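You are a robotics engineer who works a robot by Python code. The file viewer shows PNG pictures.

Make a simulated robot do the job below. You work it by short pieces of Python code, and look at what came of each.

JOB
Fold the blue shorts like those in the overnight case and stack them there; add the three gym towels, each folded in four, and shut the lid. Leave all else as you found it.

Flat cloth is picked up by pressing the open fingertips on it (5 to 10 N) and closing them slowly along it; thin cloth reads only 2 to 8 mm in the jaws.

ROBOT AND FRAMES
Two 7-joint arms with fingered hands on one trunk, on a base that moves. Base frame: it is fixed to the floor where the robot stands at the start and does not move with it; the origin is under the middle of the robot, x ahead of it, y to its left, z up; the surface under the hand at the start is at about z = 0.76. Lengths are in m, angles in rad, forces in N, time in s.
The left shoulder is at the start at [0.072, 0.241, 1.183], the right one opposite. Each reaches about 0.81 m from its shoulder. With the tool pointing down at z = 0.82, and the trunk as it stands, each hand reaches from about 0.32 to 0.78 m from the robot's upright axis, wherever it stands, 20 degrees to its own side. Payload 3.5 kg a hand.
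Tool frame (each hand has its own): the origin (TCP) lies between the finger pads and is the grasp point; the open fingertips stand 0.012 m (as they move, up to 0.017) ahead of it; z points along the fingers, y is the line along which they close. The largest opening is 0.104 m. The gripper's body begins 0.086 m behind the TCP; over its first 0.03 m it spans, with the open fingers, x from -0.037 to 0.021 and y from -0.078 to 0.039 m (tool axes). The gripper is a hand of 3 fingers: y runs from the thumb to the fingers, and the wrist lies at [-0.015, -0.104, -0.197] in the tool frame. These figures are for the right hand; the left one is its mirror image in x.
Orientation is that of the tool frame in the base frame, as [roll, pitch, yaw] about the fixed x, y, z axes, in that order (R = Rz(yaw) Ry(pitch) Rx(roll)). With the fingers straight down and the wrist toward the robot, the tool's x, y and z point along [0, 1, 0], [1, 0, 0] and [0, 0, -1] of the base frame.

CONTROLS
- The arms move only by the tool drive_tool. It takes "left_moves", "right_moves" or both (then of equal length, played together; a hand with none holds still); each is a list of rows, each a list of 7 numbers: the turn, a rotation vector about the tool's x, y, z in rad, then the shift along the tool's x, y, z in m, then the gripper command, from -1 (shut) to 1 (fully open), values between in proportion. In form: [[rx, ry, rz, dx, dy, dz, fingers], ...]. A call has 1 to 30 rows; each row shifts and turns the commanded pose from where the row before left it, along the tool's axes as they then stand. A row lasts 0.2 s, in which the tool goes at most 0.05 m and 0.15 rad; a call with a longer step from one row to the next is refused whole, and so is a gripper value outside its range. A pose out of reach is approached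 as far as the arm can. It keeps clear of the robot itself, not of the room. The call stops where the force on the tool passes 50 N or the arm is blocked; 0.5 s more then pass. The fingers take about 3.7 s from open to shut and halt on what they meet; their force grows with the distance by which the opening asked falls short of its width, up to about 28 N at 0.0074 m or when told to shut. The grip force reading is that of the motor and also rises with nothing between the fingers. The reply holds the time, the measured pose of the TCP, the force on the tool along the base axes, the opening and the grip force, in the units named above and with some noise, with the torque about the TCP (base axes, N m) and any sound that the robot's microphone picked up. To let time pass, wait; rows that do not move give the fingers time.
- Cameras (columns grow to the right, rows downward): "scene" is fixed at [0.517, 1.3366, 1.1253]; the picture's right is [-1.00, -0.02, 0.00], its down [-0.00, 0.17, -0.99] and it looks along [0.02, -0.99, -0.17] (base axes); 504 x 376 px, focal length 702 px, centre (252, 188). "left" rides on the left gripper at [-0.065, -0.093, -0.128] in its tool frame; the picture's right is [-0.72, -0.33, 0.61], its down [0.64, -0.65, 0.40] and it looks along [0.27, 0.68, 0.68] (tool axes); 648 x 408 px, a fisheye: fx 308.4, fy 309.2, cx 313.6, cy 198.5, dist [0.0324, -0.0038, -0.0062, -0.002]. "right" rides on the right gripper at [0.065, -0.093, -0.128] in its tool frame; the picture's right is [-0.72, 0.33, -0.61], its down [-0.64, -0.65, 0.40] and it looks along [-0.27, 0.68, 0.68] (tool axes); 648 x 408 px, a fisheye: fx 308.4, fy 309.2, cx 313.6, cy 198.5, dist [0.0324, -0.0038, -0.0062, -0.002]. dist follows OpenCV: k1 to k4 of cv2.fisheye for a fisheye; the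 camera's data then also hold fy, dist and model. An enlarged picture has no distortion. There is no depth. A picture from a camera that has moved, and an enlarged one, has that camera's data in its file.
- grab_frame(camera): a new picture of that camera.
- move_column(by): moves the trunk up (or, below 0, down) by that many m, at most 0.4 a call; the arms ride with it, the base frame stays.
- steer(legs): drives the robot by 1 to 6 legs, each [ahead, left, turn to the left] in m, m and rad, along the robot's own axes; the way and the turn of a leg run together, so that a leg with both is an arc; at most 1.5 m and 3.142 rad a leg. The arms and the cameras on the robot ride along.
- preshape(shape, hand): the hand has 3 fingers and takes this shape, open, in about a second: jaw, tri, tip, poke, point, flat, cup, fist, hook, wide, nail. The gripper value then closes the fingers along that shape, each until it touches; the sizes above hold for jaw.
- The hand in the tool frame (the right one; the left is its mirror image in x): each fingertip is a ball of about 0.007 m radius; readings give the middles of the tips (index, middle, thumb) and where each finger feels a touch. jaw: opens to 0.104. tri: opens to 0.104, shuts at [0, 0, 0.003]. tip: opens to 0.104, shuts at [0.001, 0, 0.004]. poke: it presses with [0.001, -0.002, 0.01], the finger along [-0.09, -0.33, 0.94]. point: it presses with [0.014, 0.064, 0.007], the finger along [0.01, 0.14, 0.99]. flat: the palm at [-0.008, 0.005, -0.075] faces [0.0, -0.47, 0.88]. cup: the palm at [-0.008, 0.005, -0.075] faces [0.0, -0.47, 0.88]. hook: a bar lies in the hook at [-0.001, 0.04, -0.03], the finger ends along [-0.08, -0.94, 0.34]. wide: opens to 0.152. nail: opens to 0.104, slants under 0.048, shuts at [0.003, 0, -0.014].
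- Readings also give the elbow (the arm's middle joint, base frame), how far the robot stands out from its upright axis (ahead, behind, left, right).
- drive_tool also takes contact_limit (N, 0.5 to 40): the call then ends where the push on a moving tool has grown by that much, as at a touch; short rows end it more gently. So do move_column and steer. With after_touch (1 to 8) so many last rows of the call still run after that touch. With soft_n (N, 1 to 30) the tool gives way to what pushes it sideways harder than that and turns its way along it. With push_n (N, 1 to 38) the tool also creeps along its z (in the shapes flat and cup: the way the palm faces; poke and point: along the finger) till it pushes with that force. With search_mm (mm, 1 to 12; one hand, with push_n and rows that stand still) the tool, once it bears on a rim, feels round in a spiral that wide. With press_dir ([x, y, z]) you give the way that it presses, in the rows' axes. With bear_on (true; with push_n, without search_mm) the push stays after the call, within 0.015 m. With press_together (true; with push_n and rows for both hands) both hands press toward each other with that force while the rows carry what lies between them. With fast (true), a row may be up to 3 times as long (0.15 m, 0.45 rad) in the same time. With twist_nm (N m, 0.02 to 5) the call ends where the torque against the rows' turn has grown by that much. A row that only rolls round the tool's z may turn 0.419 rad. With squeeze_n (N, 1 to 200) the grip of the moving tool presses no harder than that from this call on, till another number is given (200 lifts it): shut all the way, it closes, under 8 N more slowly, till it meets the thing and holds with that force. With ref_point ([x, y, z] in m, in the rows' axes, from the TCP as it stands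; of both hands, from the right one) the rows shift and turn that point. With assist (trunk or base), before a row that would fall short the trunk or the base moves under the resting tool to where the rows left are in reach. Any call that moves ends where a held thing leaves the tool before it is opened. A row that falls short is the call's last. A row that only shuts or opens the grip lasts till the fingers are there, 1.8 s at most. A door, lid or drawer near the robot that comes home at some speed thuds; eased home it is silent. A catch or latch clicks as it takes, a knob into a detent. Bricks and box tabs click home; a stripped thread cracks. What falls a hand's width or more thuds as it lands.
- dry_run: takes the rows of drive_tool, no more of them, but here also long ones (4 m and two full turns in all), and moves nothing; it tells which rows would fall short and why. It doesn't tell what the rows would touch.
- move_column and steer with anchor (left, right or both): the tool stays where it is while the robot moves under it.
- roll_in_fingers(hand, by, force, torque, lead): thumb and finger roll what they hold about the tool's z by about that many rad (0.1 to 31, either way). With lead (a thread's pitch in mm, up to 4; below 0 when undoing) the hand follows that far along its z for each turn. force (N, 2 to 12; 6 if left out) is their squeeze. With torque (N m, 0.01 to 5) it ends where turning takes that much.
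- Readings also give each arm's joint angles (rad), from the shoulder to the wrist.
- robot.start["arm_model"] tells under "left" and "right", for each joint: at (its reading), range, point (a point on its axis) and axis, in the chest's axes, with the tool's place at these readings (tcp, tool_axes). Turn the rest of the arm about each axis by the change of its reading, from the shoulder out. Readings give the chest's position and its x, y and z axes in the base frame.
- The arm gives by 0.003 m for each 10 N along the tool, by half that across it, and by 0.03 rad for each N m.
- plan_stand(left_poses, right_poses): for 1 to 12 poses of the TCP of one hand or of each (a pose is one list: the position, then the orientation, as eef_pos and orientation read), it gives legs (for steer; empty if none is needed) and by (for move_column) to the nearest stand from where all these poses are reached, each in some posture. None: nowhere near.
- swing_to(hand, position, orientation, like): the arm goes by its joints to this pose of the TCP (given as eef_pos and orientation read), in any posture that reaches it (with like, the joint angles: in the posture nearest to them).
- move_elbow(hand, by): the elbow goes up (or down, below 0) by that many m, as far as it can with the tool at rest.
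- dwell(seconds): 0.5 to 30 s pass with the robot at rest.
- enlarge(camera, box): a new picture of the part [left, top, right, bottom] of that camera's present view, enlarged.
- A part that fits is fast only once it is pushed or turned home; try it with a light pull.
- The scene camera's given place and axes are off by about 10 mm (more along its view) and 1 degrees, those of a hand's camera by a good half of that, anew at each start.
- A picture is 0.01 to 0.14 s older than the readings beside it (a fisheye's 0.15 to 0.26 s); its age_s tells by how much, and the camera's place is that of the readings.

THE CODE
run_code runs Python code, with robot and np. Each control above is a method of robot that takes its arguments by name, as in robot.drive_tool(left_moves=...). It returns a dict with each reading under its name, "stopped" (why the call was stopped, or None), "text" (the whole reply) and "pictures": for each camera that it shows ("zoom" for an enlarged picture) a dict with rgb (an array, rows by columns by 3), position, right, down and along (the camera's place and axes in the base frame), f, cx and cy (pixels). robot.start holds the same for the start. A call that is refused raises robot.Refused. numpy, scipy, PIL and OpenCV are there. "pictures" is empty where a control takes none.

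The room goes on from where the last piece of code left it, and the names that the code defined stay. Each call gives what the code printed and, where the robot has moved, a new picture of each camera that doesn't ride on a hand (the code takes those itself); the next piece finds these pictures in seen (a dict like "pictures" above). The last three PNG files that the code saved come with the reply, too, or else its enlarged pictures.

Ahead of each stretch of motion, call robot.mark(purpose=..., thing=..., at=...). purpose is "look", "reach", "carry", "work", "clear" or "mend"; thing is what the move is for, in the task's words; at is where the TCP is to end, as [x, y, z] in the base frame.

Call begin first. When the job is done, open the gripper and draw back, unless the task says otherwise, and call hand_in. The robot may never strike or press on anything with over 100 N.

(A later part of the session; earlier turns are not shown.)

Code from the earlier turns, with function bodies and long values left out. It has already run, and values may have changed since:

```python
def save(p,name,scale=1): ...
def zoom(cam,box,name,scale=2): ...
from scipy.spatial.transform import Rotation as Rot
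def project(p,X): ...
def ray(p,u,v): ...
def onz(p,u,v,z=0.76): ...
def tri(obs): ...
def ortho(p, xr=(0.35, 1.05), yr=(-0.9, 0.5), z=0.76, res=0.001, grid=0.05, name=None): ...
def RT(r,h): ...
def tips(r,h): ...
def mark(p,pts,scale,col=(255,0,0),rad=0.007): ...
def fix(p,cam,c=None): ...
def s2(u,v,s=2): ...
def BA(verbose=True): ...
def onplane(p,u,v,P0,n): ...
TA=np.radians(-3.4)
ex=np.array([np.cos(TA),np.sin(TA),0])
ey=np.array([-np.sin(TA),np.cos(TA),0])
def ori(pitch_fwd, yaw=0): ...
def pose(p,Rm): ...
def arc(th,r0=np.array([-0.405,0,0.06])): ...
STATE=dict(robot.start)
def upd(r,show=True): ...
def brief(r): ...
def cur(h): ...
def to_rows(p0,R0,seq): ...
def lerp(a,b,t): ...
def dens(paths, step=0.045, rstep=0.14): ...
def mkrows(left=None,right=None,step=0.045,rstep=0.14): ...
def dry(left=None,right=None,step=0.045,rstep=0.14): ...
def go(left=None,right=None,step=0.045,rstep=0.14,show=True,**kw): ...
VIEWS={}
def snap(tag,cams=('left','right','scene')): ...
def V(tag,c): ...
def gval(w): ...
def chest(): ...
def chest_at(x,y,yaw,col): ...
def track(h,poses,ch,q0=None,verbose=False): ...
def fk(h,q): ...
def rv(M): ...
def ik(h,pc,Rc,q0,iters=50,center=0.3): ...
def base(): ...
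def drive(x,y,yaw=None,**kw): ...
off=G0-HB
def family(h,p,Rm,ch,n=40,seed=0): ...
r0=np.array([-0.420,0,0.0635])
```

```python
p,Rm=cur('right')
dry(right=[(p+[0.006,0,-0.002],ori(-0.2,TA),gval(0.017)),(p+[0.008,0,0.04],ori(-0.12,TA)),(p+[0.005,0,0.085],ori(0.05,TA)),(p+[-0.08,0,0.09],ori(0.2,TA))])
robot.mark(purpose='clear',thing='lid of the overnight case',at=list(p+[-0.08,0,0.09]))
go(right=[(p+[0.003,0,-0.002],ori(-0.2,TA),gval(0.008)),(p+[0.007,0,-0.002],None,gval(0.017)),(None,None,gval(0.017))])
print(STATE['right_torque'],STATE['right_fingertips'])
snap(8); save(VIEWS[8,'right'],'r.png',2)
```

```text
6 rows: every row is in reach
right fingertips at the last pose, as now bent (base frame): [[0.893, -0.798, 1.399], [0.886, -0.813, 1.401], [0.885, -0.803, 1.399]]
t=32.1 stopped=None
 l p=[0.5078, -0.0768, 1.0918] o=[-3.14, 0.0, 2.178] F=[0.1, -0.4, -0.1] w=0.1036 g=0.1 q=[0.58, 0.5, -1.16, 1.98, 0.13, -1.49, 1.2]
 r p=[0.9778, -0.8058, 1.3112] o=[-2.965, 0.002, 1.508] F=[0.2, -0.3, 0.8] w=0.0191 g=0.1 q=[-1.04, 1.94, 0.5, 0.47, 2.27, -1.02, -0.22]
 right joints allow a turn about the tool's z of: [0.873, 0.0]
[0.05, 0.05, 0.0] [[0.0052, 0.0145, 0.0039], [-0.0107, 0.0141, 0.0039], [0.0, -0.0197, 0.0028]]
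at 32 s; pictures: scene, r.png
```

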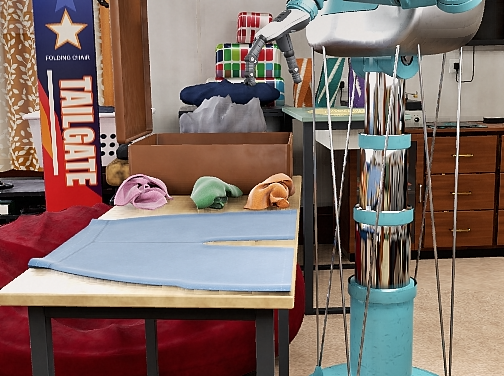

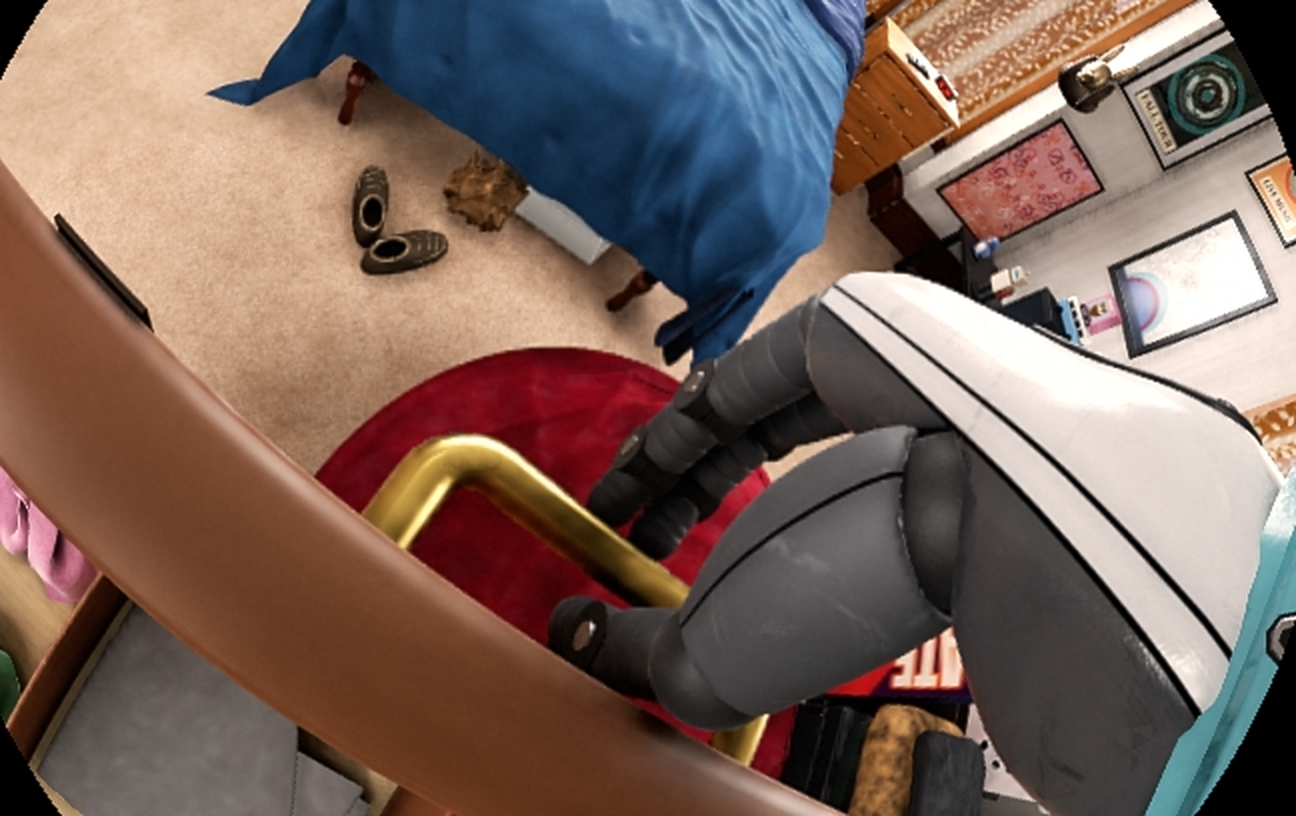

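```python
p,Rm=cur('right')
path=[(p+[-0.002,0,0.04],ori(-0.13,TA),gval(0.018)),(p+[-0.003,0,0.085],ori(0.05,TA))]
go(right=path,step=0.025)
snap(9); save(VIEWS[9,'right'],'r.png',2)
dry(right=[(p+[-0.12,0,0.09],ori(0.1,TA),gval(0.04)),([0.72,-0.80,1.3],ori(0.0,TA)),([0.66,-0.80,1.15],ori(-0.1,TA))])
```

```text
t=33.4 stopped=None
 l p=[0.508, -0.0764, 1.0923] o=[-3.14, 0.0, 2.178] F=[-0.2, -0.3, 0.3] w=0.1036 g=0.1 q=[0.58, 0.5, -1.16, 1.98, 0.13, -1.49, 1.2]
 r p=[0.9751, -0.805, 1.3967] o=[3.087, -0.005, 1.515] F=[0.7, 0.4, 0.1] w=0.0165 g=0.1 q=[-0.06, 1.68, 0.24, 0.97, 1.51, -1.08, 0.09]
 right joints allow a turn about the tool's z of: [1.396, -0.349]
11 rows: every row is in reach
right fingertips at the last pose, as now bent (base frame): [[0.674, -0.795, 1.146], [0.673, -0.812, 1.147], [0.642, -0.799, 1.15]]
at 33 s; pictures: scene, r.png
```

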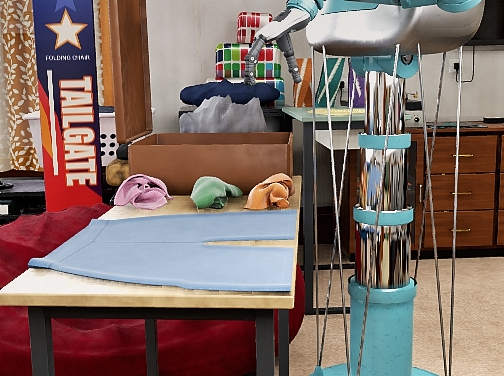

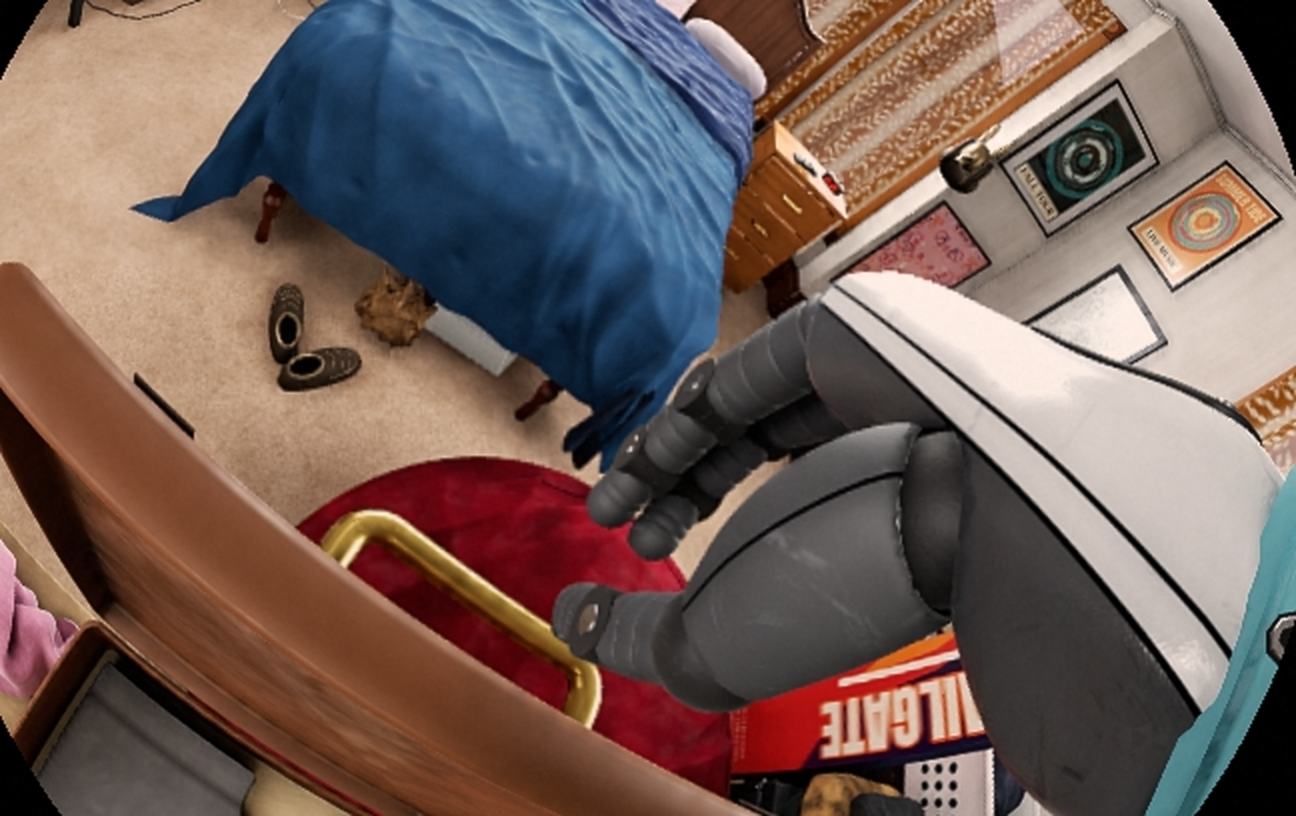

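```python
p,Rm=cur('right')
robot.mark(purpose='clear',thing='lid of the overnight case',at=[0.62,-0.84,1.1])
go(right=[(p+[-0.04,0,0.012],ori(0.1,TA),gval(0.03)),(p+[-0.16,0,0.005],ori(0.1,TA),gval(0.05)),([0.72,-0.83,1.28],ori(0.0,TA),gval(0.07)),([0.63,-0.86,1.10],ori(-0.15,TA),gval(0.1))])
snap(10); save(VIEWS[10,'right'],'r.png',2)
ortho(V(10,'right'),xr=(0.4,1.0),yr=(-1.0,-0.5),z=0.78,res=0.0007,name='b.png')
```

```text
t=37.4 stopped=None
 l p=[0.5079, -0.0766, 1.0918] o=[-3.138, 0.0, 2.178] F=[-0.2, -0.2, -0.2] w=0.1036 g=0.0 q=[0.58, 0.5, -1.16, 1.99, 0.13, -1.49, 1.2]
 r p=[0.6287, -0.8603, 1.1023] o=[-2.991, -0.002, 1.513] F=[0.9, -0.3, 1.5] w=0.0981 g=0.1 q=[-0.56, 0.23, 1.36, 1.87, 0.84, -1.44, -0.41]
 right joints allow a turn about the tool's z of: [4.189, -2.967]
at 37 s; pictures: scene, r.png, b.png
```

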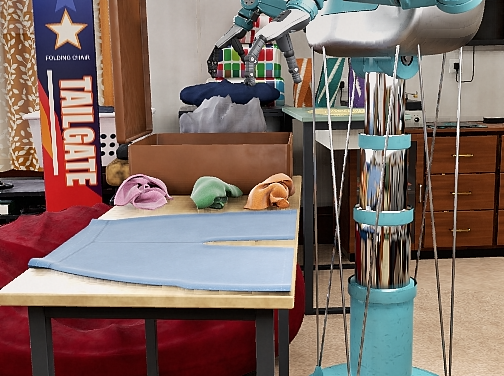

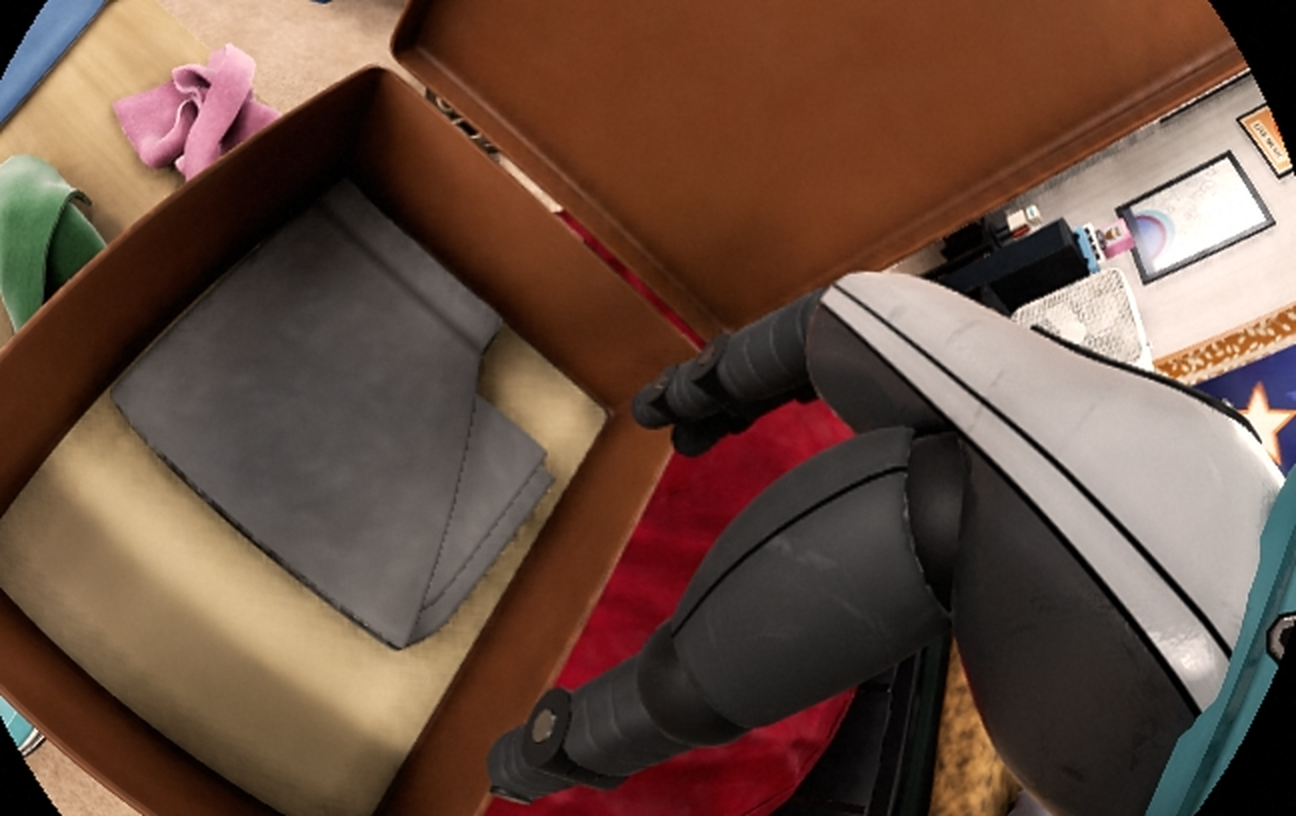

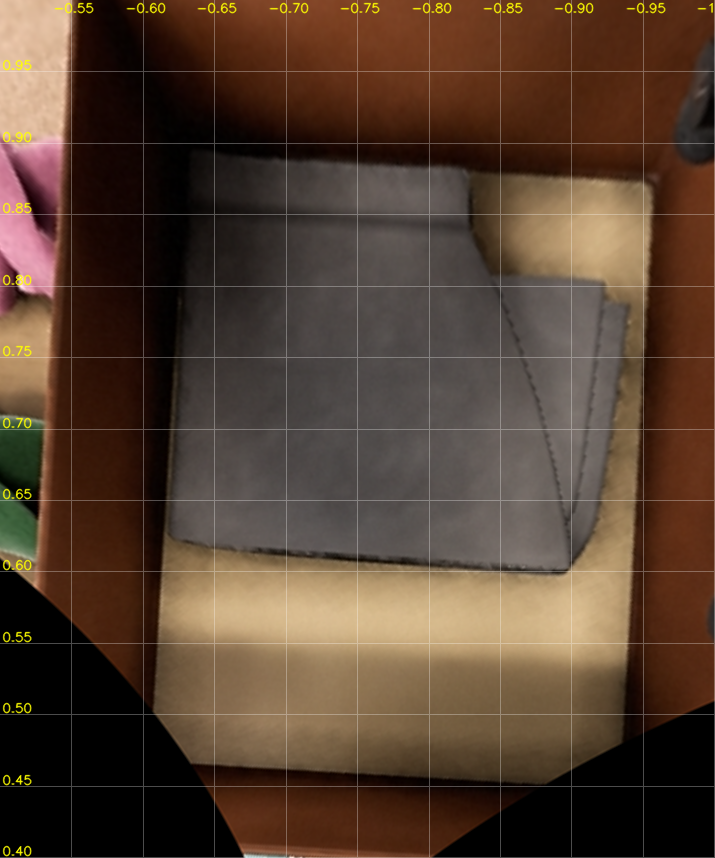

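```python
def bright(p,g=0.6):
    q=dict(p); q['rgb']=(255*(p['rgb']/255.)**g).astype(np.uint8); return q
za=robot.enlarge(camera='right',box=[40,80,300,340])['pictures']['zoom']; save(bright(za,0.7),'a.png',2)
zb=robot.enlarge(camera='right',box=[170,190,300,340])['pictures']['zoom']; save(bright(zb,0.7),'b.png',2)
zc=robot.enlarge(camera='right',box=[40,150,160,290])['pictures']['zoom']; save(bright(zc,0.7),'c.png',2)
print('waist R',tri([(V(10,'right'),*s2(502,320)),(V(7,'right'),*s2(325,665))]))
print('hem',tri([(V(10,'right'),*s2(546,452)),(V(7,'right'),*s2(371,773))]))
print('fold L',tri([(V(10,'right'),*s2(111,397)),(V(7,'right'),*s2(46,756)),(V(5,'right'),*s2(104,639))]))
print('fold R',tri([(V(10,'right'),*s2(400,648)),(V(5,'right'),*s2(355,815))]))
print('floor corner',tri([(V(10,'right'),*s2(608,414)),(V(6,'right'),*s2(427,740))]))
```

```text
waist R (array([ 0.8755, -0.8274,  0.7881]), [0.001695743630615371, 0.0016957436306155565])
hem (array([ 0.7981, -0.9219,  0.7895]), [0.002583938887856987, 0.002583938887856774])
fold L (array([ 0.622 , -0.6288,  0.7951]), [0.0017588771807345233, 0.0006585714839698832, 0.0015392069650599432])
fold R (array([ 0.6028, -0.8978,  0.7885]), [0.0036701162329519097, 0.0036701162329516993])
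floor corner (array([ 0.8722, -0.9588,  0.7808]), [0.0028830145113361016, 0.002883014511335778])
at 37 s; pictures: a.png, b.png, c.png
```

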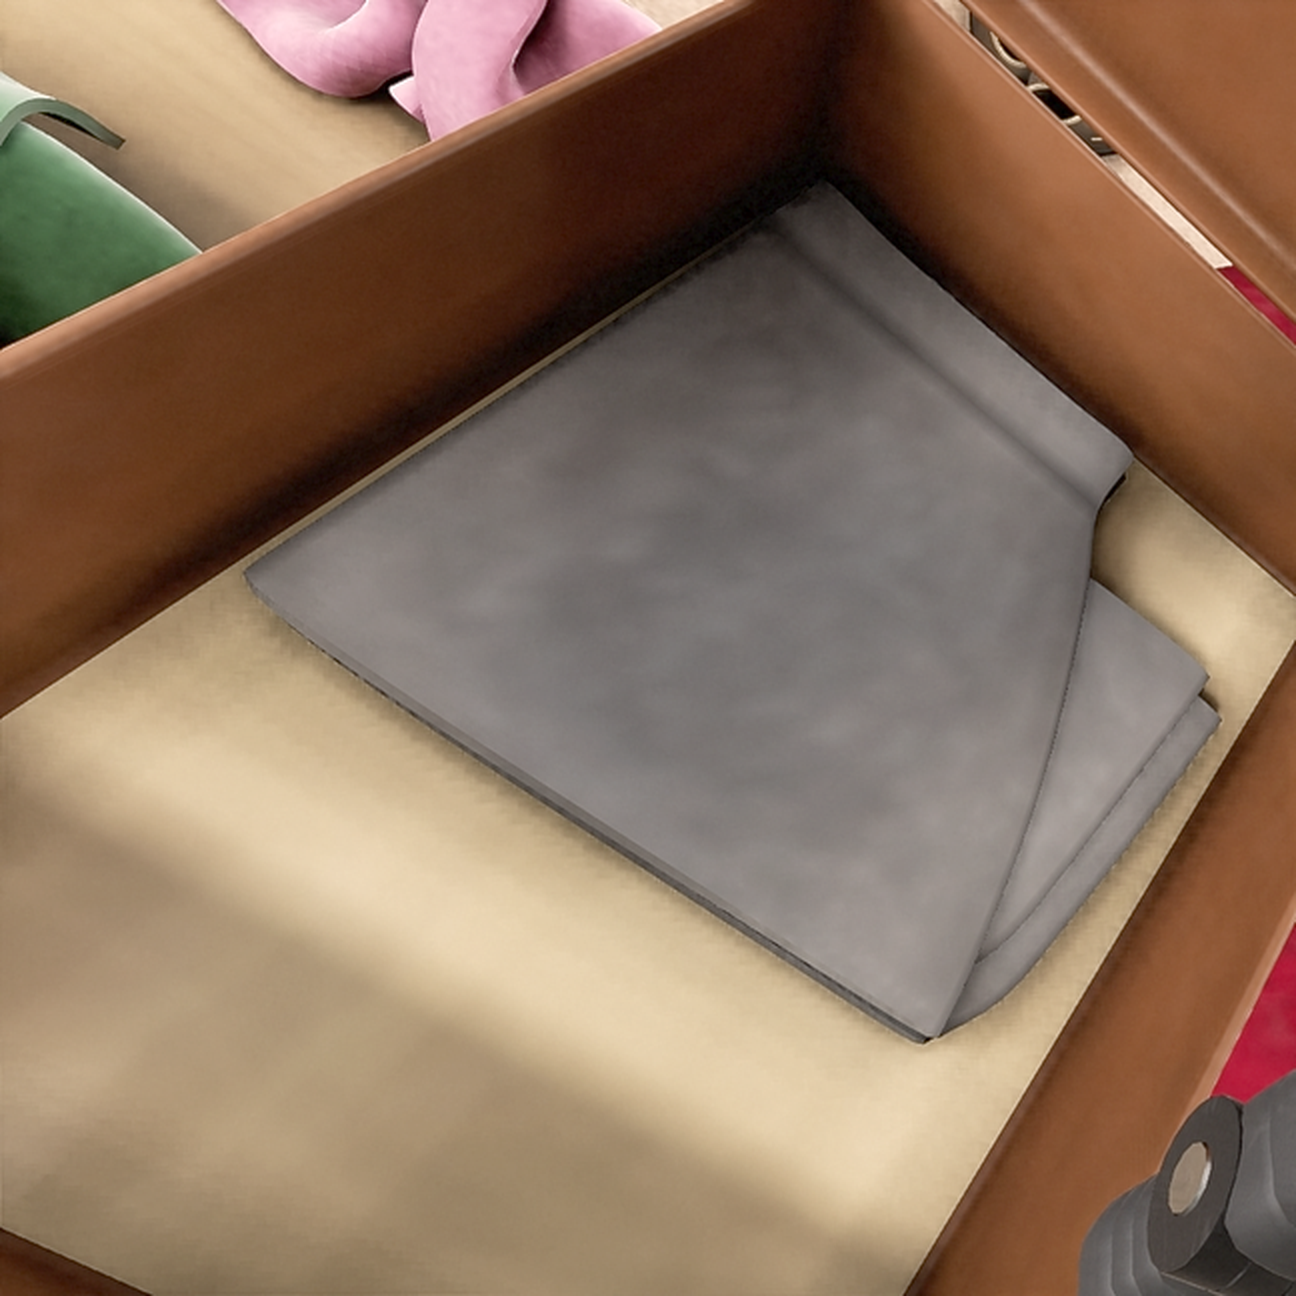

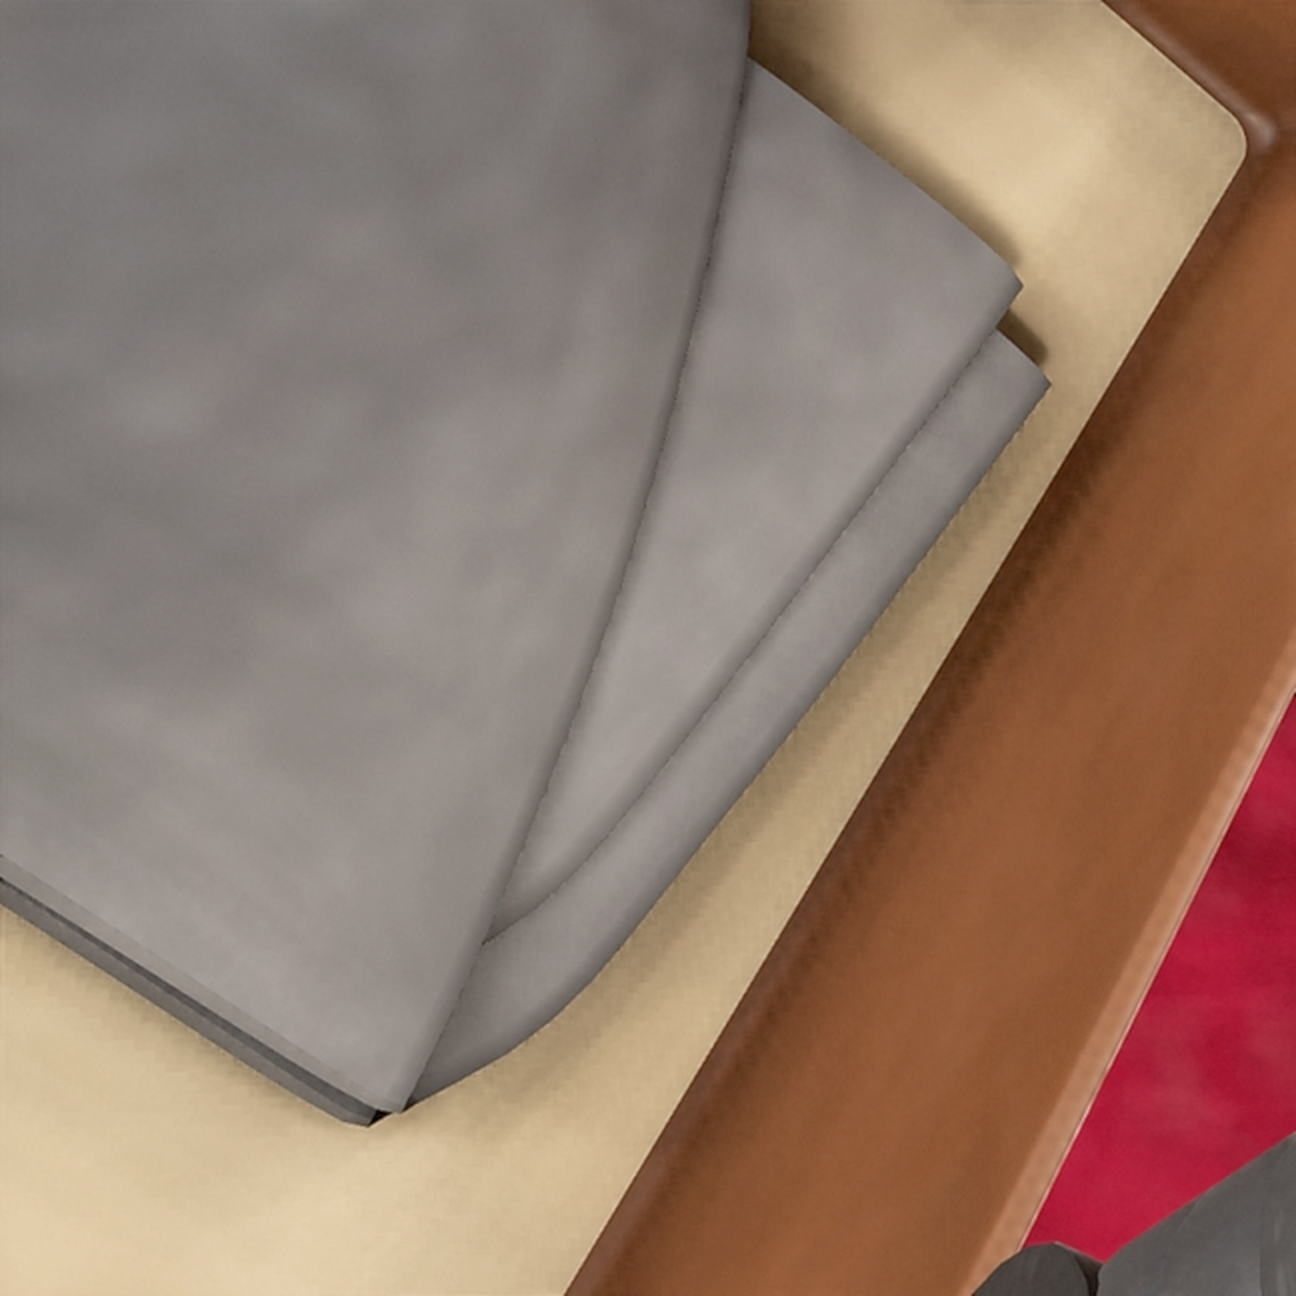

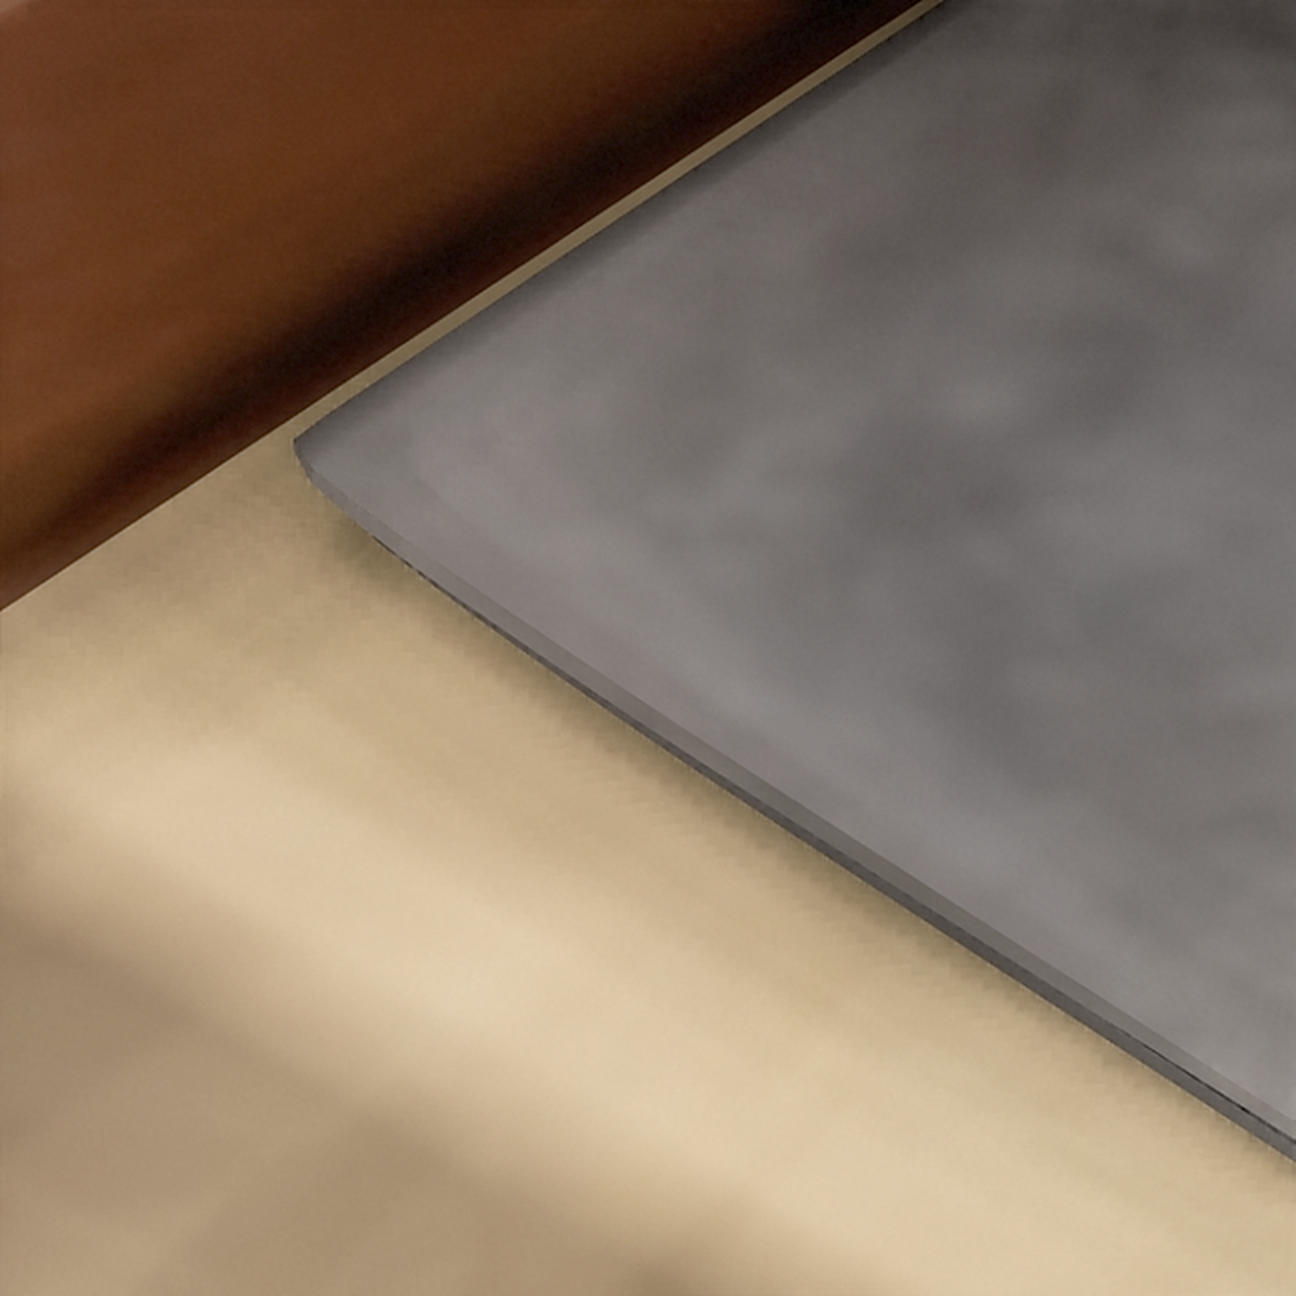

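```python
import time
C0=np.array([0.657,-0.0544,0.76])
def T(a,b,z=0.76): return C0+a*ex+b*ey+np.array([0,0,z-0.76])
def Tinv(p): d=np.array(p)-C0; return np.array([d@ex,d@ey,p[2]])
def orthoT(p,ar=(-0.25,0.35),br=(-0.6,0.4),z=0.763,res=0.001,grid=0.05,name=None):
    q=dict(p); Rz=Rot.from_euler('z',-TA).as_matrix()
    q['position']=Rz@(p['position']-np.array([C0[0],C0[1],0]))
    for k in('right','down','along'): q[k]=Rz@p[k]
    return ortho(q,ar,br,z,res,grid,name)
orthoT(V(1,'right'),br=(-0.4,0.4),res=0.0007,name='a.png');orthoT(V(1,'left'),br=(-0.4,0.4),res=0.0007,name='b.png')
zoom('scene',[15,205,135,295],'c.png')
def hand(yaw,tilt=0,roll=0):
    # yaw: direction of tool y (thumb to fingers) from the table's ex; tilt: fingers lean forward
    return ori(tilt,TA+yaw)@Rot.from_euler('y',roll).as_matrix()
def best_ik(h,p,Rm,ch,qs=None):
    best=None
    for q0 in (qs or [[0.6,0.5,-0.6,1.7,0.3,-1.3,0.7],[0.9,0.3,-0.3,1.2,0.8,-1.0,-0.5],[1.0,0.7,-1.2,1.5,-0.5,-1.0,1.8]]):
        q,err,mg,pts=ik(h,ch[1].T@(np.array(p)-ch[0]),ch[1].T@Rm,q0)
        sc=(mg if err<0.001 else -err*10)
        if best is None or sc>best[0]: best=(sc,q,ch[0]+pts@ch[1].T)
        if sc>0.25: break
    return best
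t=time.time(); print(best_ik('right',T(0.25,0.18,0.77),hand(np.pi/2),chest_at(0.22,-0.05,0.5,-0.05))[:2],time.time()-t)
```

```text
(np.float64(-0.01992551930961786), array([ 1.5354,  0.1383, -2.5398,  0.1979,  0.0812,  0.955 ,  1.7658])) 0.018789052963256836
at 37 s; pictures: a.png, b.png, c.png
```

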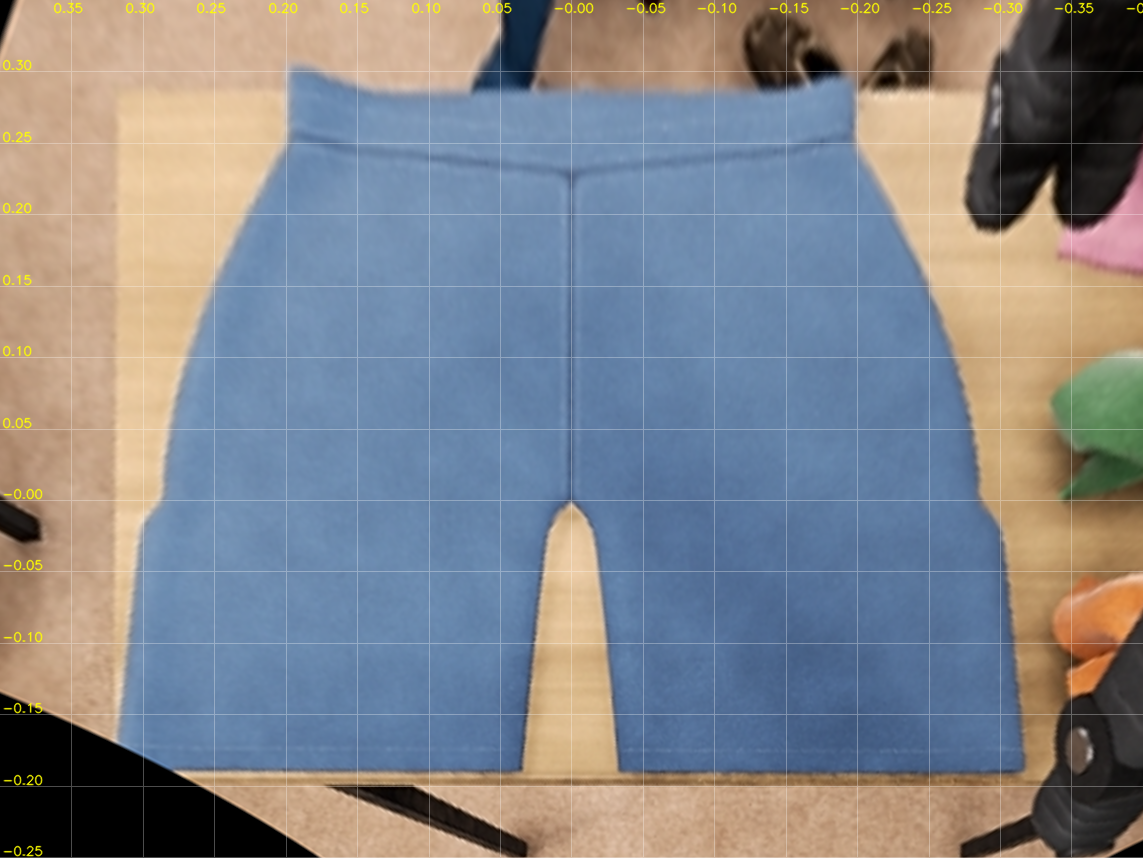

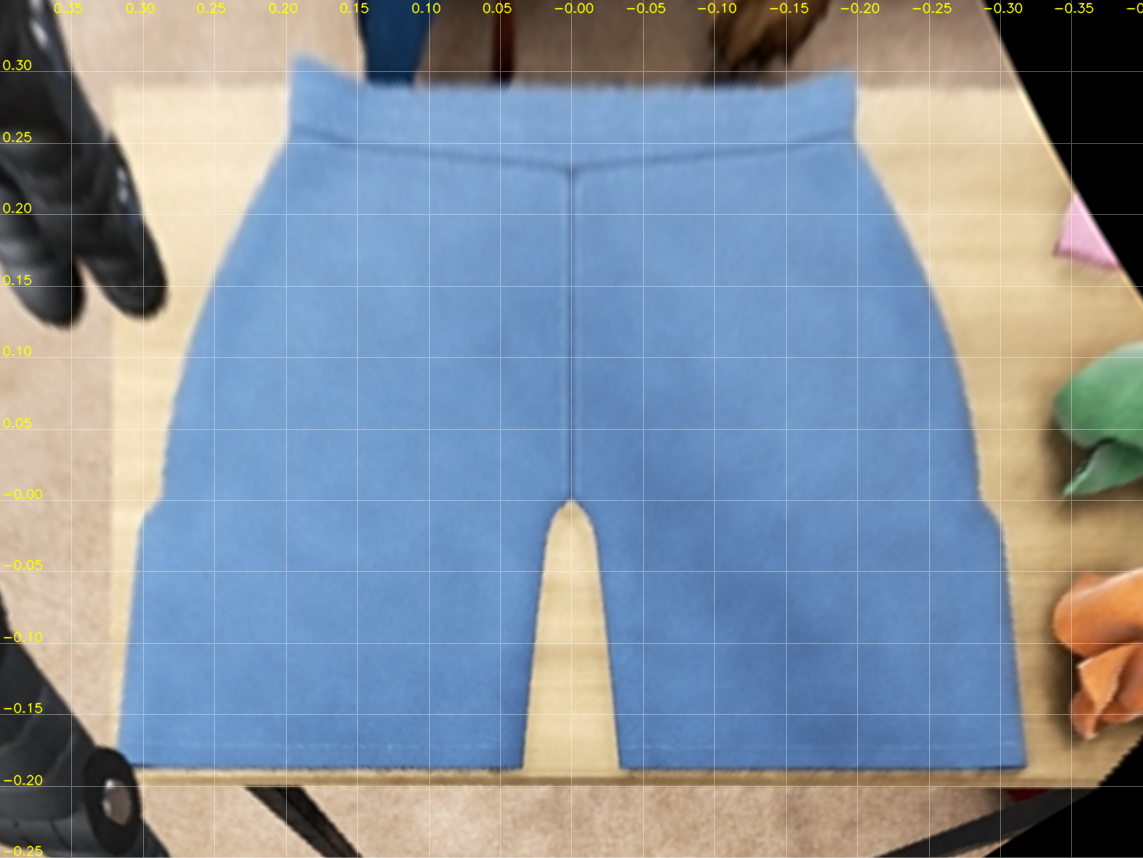

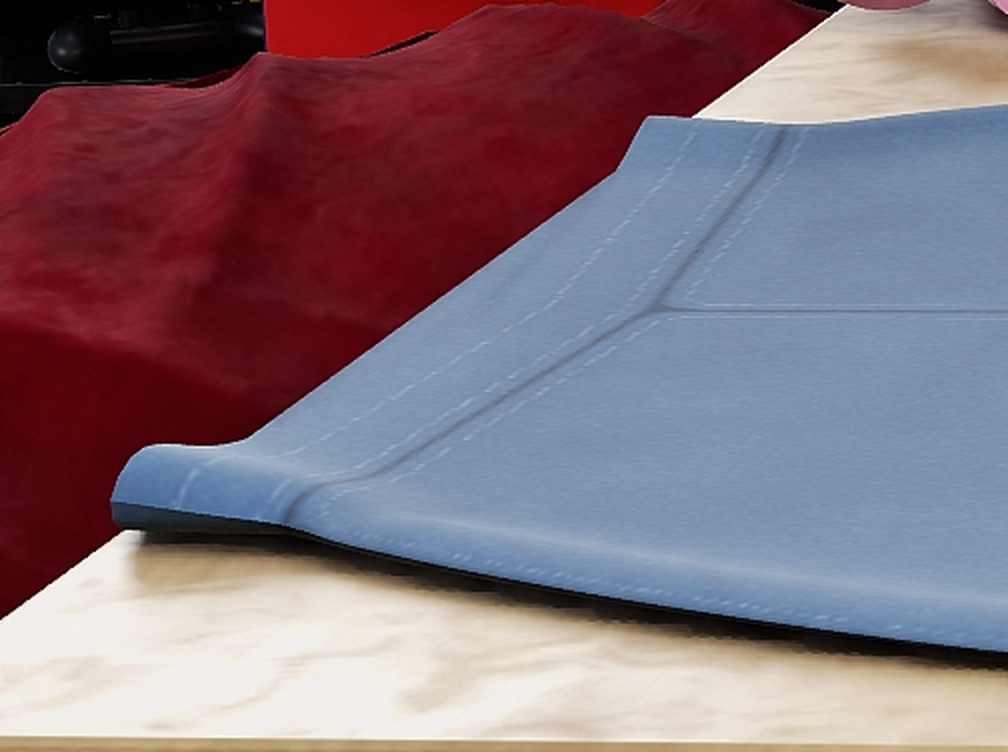

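```python
LEGS=[np.array([0.527,0.228]),np.array([0.468,-0.57]),np.array([0.92,0.2]),np.array([0.87,-0.595])]
def stand_ok(x,y,m=0.205):
    a,b,_=Tinv([x,y,0]); d=np.hypot(max(-0.197-a,a-0.29,0),max(-0.93-b,b-0.32,0))
    return d>=m-1e-6 and min(np.linalg.norm(l-[x,y]) for l in LEGS)>=0.29
def segd(a,b,c,d):
    t=np.linspace(0,1,7)[:,None]; return np.linalg.norm((a+(b-a)*t)[:,None]-(c+(d-c)*t)[None],axis=2).min()
def caps(h,pts,p,Rm):
    s=1 if h=='right' else -1
    w=lambda v:p+Rm@(np.array(v)*[s,1,1])
    return [(pts[1],pts[3],0.06),(pts[3],pts[5],0.055),(pts[5],w([-0.012,-0.07,-0.15]),0.05),(w([-0.01,-0.05,-0.125]),w([-0.005,0.02,-0.09]),0.03),(w([0,0,-0.08]),w([0,0,-0.01]),0.03),(w([0.06,-0.1,-0.135]),w([0.03,-0.1,-0.16]),0.025)]
def clear(cl,cr,ch):
    d=min(segd(a,b,c,e)-r-s for a,b,r in cl for c,e,s in cr)
    top=ch[0]+ch[1]@[0,0,0.05]; bot=ch[0]+ch[1]@[0.0,0,-0.6]
    return min(d,min(segd(a,b,top,bot)-r-0.15 for a,b,r in cl[1:]+cr[1:]))
def eval2(pl,pr,ch):
    bl=best_ik('left',*pl,ch); br=best_ik('right',*pr,ch)
    return min(bl[0],br[0]),clear(caps('left',bl[2],*pl),caps('right',br[2],*pr),ch),bl,br
def reachable(p,Rm,h,ch):
    s=1 if h=='right' else -1
    w=p+Rm@np.array([-0.015*s,-0.104,-0.197]); sh=ch[0]+ch[1]@[0.02,-0.2405*s,0]
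    return 0.22<np.linalg.norm(w-sh)<0.565
t=time.time()
res={}
for ph,sg,tl in(('start',1,0),('end',-1,0.5)):
  for far in('left','right'):
    near='right' if far=='left' else 'left'
    for yf in(np.pi/2,-np.pi/2):
      for yn in(np.pi/2,-np.pi/2):
        P={far:(T(0.255,sg*0.185,0.772),hand(yf,tl*np.sign(yf)*(1 if yf>0 else 0.6))),near:(T(-0.15,sg*0.295,0.772),hand(yn,tl*np.sign(yn)*(1 if yn>0 else 0.6)))}
        out=[]
        for a,b in [(-0.41,b) for b in np.arange(-0.3,0.55,0.1)]+[(a,0.53) for a in np.arange(-0.3,0.5,0.1)]:
          x,y,_=T(a,b)
          if not stand_ok(x,y): continue
          for yaw in np.arange(-2.0,1.3,0.4):
            for col in(-0.1,):
              ch=chest_at(x,y,yaw+TA,col)
              if all(reachable(*P[h],h,ch) for h in P):
                m,c,_,_=eval2(P['left'],P['right'],ch)
                if m>0.05 and c>0.0: out.append((round(min(m,c*5),2),round(a,2),round(b,2),round(yaw,1),round(m,2),round(c,3)))
        out.sort(reverse=True); print(ph,'far',far,np.sign(yf),np.sign(yn),[tuple(map(float,o)) for o in out[:4]])
print(time.time()-t)
```

```text
start far left 1.0 1.0 [(0.11, 0.0, 0.53, -2.0, 0.11, 0.044), (0.08, 0.1, 0.53, -1.6, 0.08, 0.124)]
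start far left 1.0 -1.0 [(0.32, 0.4, 0.53, -2.0, 0.32, 0.14), (0.06, 0.4, 0.53, -1.6, 0.06, 0.104)]
start far left -1.0 1.0 [(0.53, -0.41, 0.5, -0.8, 0.54, 0.107), (0.34, -0.41, 0.4, -0.8, 0.42, 0.068), (0.25, -0.3, 0.53, -0.8, 0.29, 0.05), (0.25, -0.3, 0.53, -1.2, 0.43, 0.051)]
start far left -1.0 -1.0 []
start far right 1.0 1.0 [(0.23, -0.41, -0.2, 1.2, 0.23, 0.133)]
start far right 1.0 -1.0 [(0.51, -0.41, 0.1, 0.8, 0.54, 0.101), (0.45, -0.41, 0.0, 0.8, 0.45, 0.163), (0.32, -0.41, -0.1, 0.8, 0.32, 0.24), (0.3, 0.1, 0.53, 0.8, 0.3, 0.099)]
start far right -1.0 1.0 []
start far right -1.0 -1.0 [(0.09, -0.41, 0.1, 1.2, 0.09, 0.024), (0.06, 0.4, 0.53, 1.2, 0.06, 0.028), (0.06, -0.41, 0.0, 1.2, 0.06, 0.054)]
end far left 1.0 1.0 [(0.07, -0.41, -0.2, -1.2, 0.07, 0.02), (0.07, -0.41, -0.3, -0.8, 0.1, 0.014), (0.06, -0.41, -0.3, -0.4, 0.06, 0.046)]
end far left 1.0 -1.0 []
end far left -1.0 1.0 [(0.57, -0.41, -0.1, -0.8, 0.57, 0.127), (0.49, -0.41, -0.1, -0.4, 0.49, 0.129), (0.39, -0.41, -0.2, -0.8, 0.55, 0.078), (0.37, -0.41, -0.2, -0.4, 0.4, 0.075)]
end far left -1.0 -1.0 [(0.11, -0.41, 0.0, -1.2, 0.11, 0.073), (0.09, -0.41, 0.1, -1.2, 0.09, 0.117), (0.08, -0.41, 0.0, -0.8, 0.08, 0.084), (0.07, -0.41, 0.1, -0.8, 0.07, 0.162)]
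end far right 1.0 1.0 []
end far right 1.0 -1.0 []
end far right -1.0 1.0 []
end far right -1.0 -1.0 []
4.791457891464233
at 37 s; pictures: none, as the robot has not moved
```

```python
def scan(P,As,Bs,Ys,Cs,top=6):
    out=[]
    for a in As:
      for b in Bs:
        x,y,_=T(a,b)
        if not stand_ok(x,y): continue
        for yaw in Ys:
          for col in Cs:
            ch=chest_at(x,y,yaw+TA,col)
            if all(reachable(*P[h],h,ch) for h in P):
                m,c,_,_=eval2(P['left'],P['right'],ch)
                out.append(tuple(float(round(v,2)) for v in (min(m,c*5),a,b,yaw,col,m,c)))
    out.sort(reverse=True); return out[:top]
Ps={'left':(T(0.25,0.175,0.772),hand(-np.pi/2)),'right':(T(-0.155,0.283,0.772),hand(np.pi/2))}
Pe={'left':(T(0.25,-0.15,0.78),hand(-np.pi/2,-0.3)),'right':(T(-0.155,-0.26,0.78),hand(np.pi/2,0.5))}
for b in(0.3,0.35,0.4,0.45): print('start',scan(Ps,[-0.42],[b],np.arange(-1.1,-0.2,0.1),[-0.1,-0.05,0],3))
for b in(0.15,0.1,0.05,0.0,-0.05): print('end',scan(Pe,[-0.42],[b],np.arange(-1.1,-0.2,0.1),[-0.1,-0.05,0],3))
```

```text
start []
start []
start [(0.45, -0.42, 0.4, -0.8, 0.0, 0.45, 0.1), (0.45, -0.42, 0.4, -0.8, -0.05, 0.45, 0.09), (0.44, -0.42, 0.4, -0.7, -0.05, 0.56, 0.09)]
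start [(0.54, -0.42, 0.45, -0.8, -0.05, 0.55, 0.11), (0.46, -0.42, 0.45, -0.7, -0.1, 0.58, 0.09), (0.46, -0.42, 0.45, -0.8, -0.1, 0.54, 0.09)]
end []
end [(0.33, -0.42, 0.1, -0.8, -0.1, 0.33, 0.24), (0.27, -0.42, 0.1, -0.9, -0.1, 0.27, 0.21)]
end [(0.41, -0.42, 0.05, -0.6, -0.1, 0.41, 0.21), (0.36, -0.42, 0.05, -0.7, -0.05, 0.36, 0.22), (0.36, -0.42, 0.05, -0.7, -0.1, 0.36, 0.21)]
end [(0.59, -0.42, 0.0, -0.5, -0.1, 0.59, 0.17), (0.53, -0.42, 0.0, -0.6, -0.05, 0.53, 0.18), (0.53, -0.42, 0.0, -0.6, -0.1, 0.53, 0.17)]
end [(0.66, -0.42, -0.05, -0.5, -0.05, 0.66, 0.15), (0.64, -0.42, -0.05, -0.6, 0.0, 0.64, 0.16), (0.63, -0.42, -0.05, -0.6, -0.05, 0.63, 0.15)]
at 37 s; pictures: none, as the robot has not moved
```

```python
def xfer(p,Rm,bfrom,bto):
    Rz=Rot.from_euler('z',bto[2]-bfrom[2]).as_matrix()
    return Rz@(np.array(p)-[bfrom[0],bfrom[1],0])+[bto[0],bto[1],0], Rz@Rm
S1_=np.array([*T(-0.415,0.41)[:2],-0.8+TA])
pl=xfer(T(0.15,0.22,0.90+0.4),hand(-np.pi/2+0.3,0.1),S1_,base()); pr=xfer(T(-0.11,0.19,0.88+0.4),hand(np.pi/2-0.4),S1_,base())
print(pl[0],pr[0],S1_)
print(eval2(pl,pr,chest())[:2])
dry(left=[(*pl,gval(0.045))],right=[(*pr,gval(0.045))])
```

```text
[0.5084 0.1438 1.3   ] [ 0.4958 -0.1176  1.28  ] [ 0.267   0.3795 -0.8593]
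(np.float64(0.5473883875449264), np.float64(0.14077931894911616))
19 rows: right hand would fall short: row 7, 8, 9, 10 (row 7: joint 4 at its end (1 is at the shoulder); short by 0.019 m and 0.052 rad; the last pose is in reach with the trunk moved by -0.05 m; with assist the robot looks for a place from which the rows are in reach)
left fingertips at the last pose, as now bent (base frame): [[0.566, 0.146, 1.303], [0.565, 0.163, 1.302], [0.45, 0.136, 1.292]]
right fingertips at the last pose, as now bent (base frame): [[0.448, -0.093, 1.274], [0.455, -0.077, 1.274], [0.546, -0.147, 1.276]]
at 37 s; pictures: scene
```

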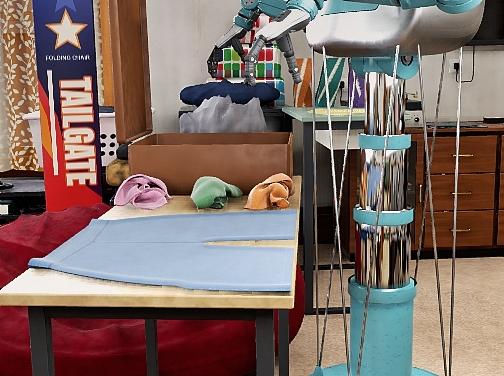

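```python
cl=(*cur('left'),1.0); cr=(*cur('right'),0.9)
def mid(a,b,t): return lerp((a[0],a[1],0),(b[0],b[1],0),t)[:2]
Lw=[(*mid(cl,pl,0.35),0.5),(*mid(cl,pl,0.65),0.2),(*pl,gval(0.045))]
Rw=[([0.72,-0.60,1.13],mid(cr,pr,0.3)[1],0.5),([0.67,-0.35,1.2],mid(cr,pr,0.65)[1],0.2),(*pr,gval(0.045))]
t=dry(left=Lw,right=Rw)
if t.startswith('every'):
    robot.mark(purpose='reach',thing='blue shorts, left side seam',at=list(T(-0.155,0.283,0.775)))
    go(left=Lw,right=Rw)
    drive(*S1_)
```

```text
21 rows: every row is in reach
left fingertips at the last pose, as now bent (base frame): [[0.567, 0.146, 1.303], [0.565, 0.163, 1.302], [0.45, 0.136, 1.292]]
right fingertips at the last pose, as now bent (base frame): [[0.448, -0.092, 1.274], [0.455, -0.077, 1.274], [0.546, -0.147, 1.276]]
t=42.7 stopped=None
 l p=[0.5086, 0.1433, 1.3002] o=[3.042, 0.002, 1.708] F=[-0.2, -0.5, 0.0] w=0.0460 g=0.0 q=[1.0, 0.97, -0.82, 1.77, 1.18, -1.14, 0.17]
 r p=[0.4974, -0.1154, 1.2778] o=[3.14, -0.002, -2.138] F=[0.6, -0.3, 0.5] w=0.0455 g=0.0 q=[1.05, 0.08, -0.92, 1.55, 1.41, -1.6, -0.71]
 left joints allow a turn about the tool's z of: [1.92, -3.316] | right joints allow a turn about the tool's z of: [3.491, -1.571]
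t=47.2 stopped=None
 l p=[0.8205, 0.138, 1.3002] o=[3.042, 0.0, 0.223] F=[-0.4, 0.5, -0.2] w=0.0462 g=0.0 q=[1.0, 0.97, -0.82, 1.77, 1.18, -1.14, 0.17]
 r p=[0.5615, 0.1273, 1.2782] o=[3.14, -0.002, 2.66] F=[-0.5, -1.0, 0.6] w=0.0455 g=0.1 q=[1.05, 0.08, -0.92, 1.55, 1.41, -1.6, -0.71]
 cut short: leg 1
 base [ 0.2759  0.3665 -0.875 ] chest [0.2762, 0.3651, 1.4946]
at 47 s; pictures: scene
```

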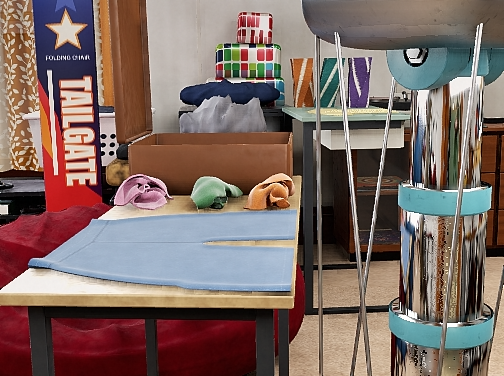

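```python
print(STATE['text'][-500:]); print([k for k in STATE if not k.startswith(('left','right'))])
snap(11); save(VIEWS[11,'right'],'r.png',2); save(VIEWS[11,'left'],'l.png',2)
```

```text
right_shape: jaw
right_fingertips: [[0.0058, 0.0293, 0.0044], [-0.01, 0.0293, 0.0039], [-0.0005, -0.0305, 0.0031]]
right_joint angles: [1.047, 0.079, -0.922, 1.548, 1.412, -1.6, -0.712]
right_elbow: [0.277, -0.011, 1.357]
trunk travel left (down, up): [-0.589, 0.165]
robot x, y, heading: [0.2759, 0.3665, -0.875]
stands out: [0.59, 0.24, 0.55, 0.31]
chest position: [0.2762, 0.3651, 1.4946]
chest axes: [[0.6399, -0.7684, -0.0067], [0.7684, 0.6399, 0.0007], [0.0038, -0.0056, 1.0]]
cut short: leg 1
['stopped', 'text', 't', 'trunk travel left (down, up)', 'robot x, y, heading', 'stands out', 'chest position', 'chest axes', 'pictures', 'arm_model', 'cut short']
at 47 s; pictures: r.png, l.png
```

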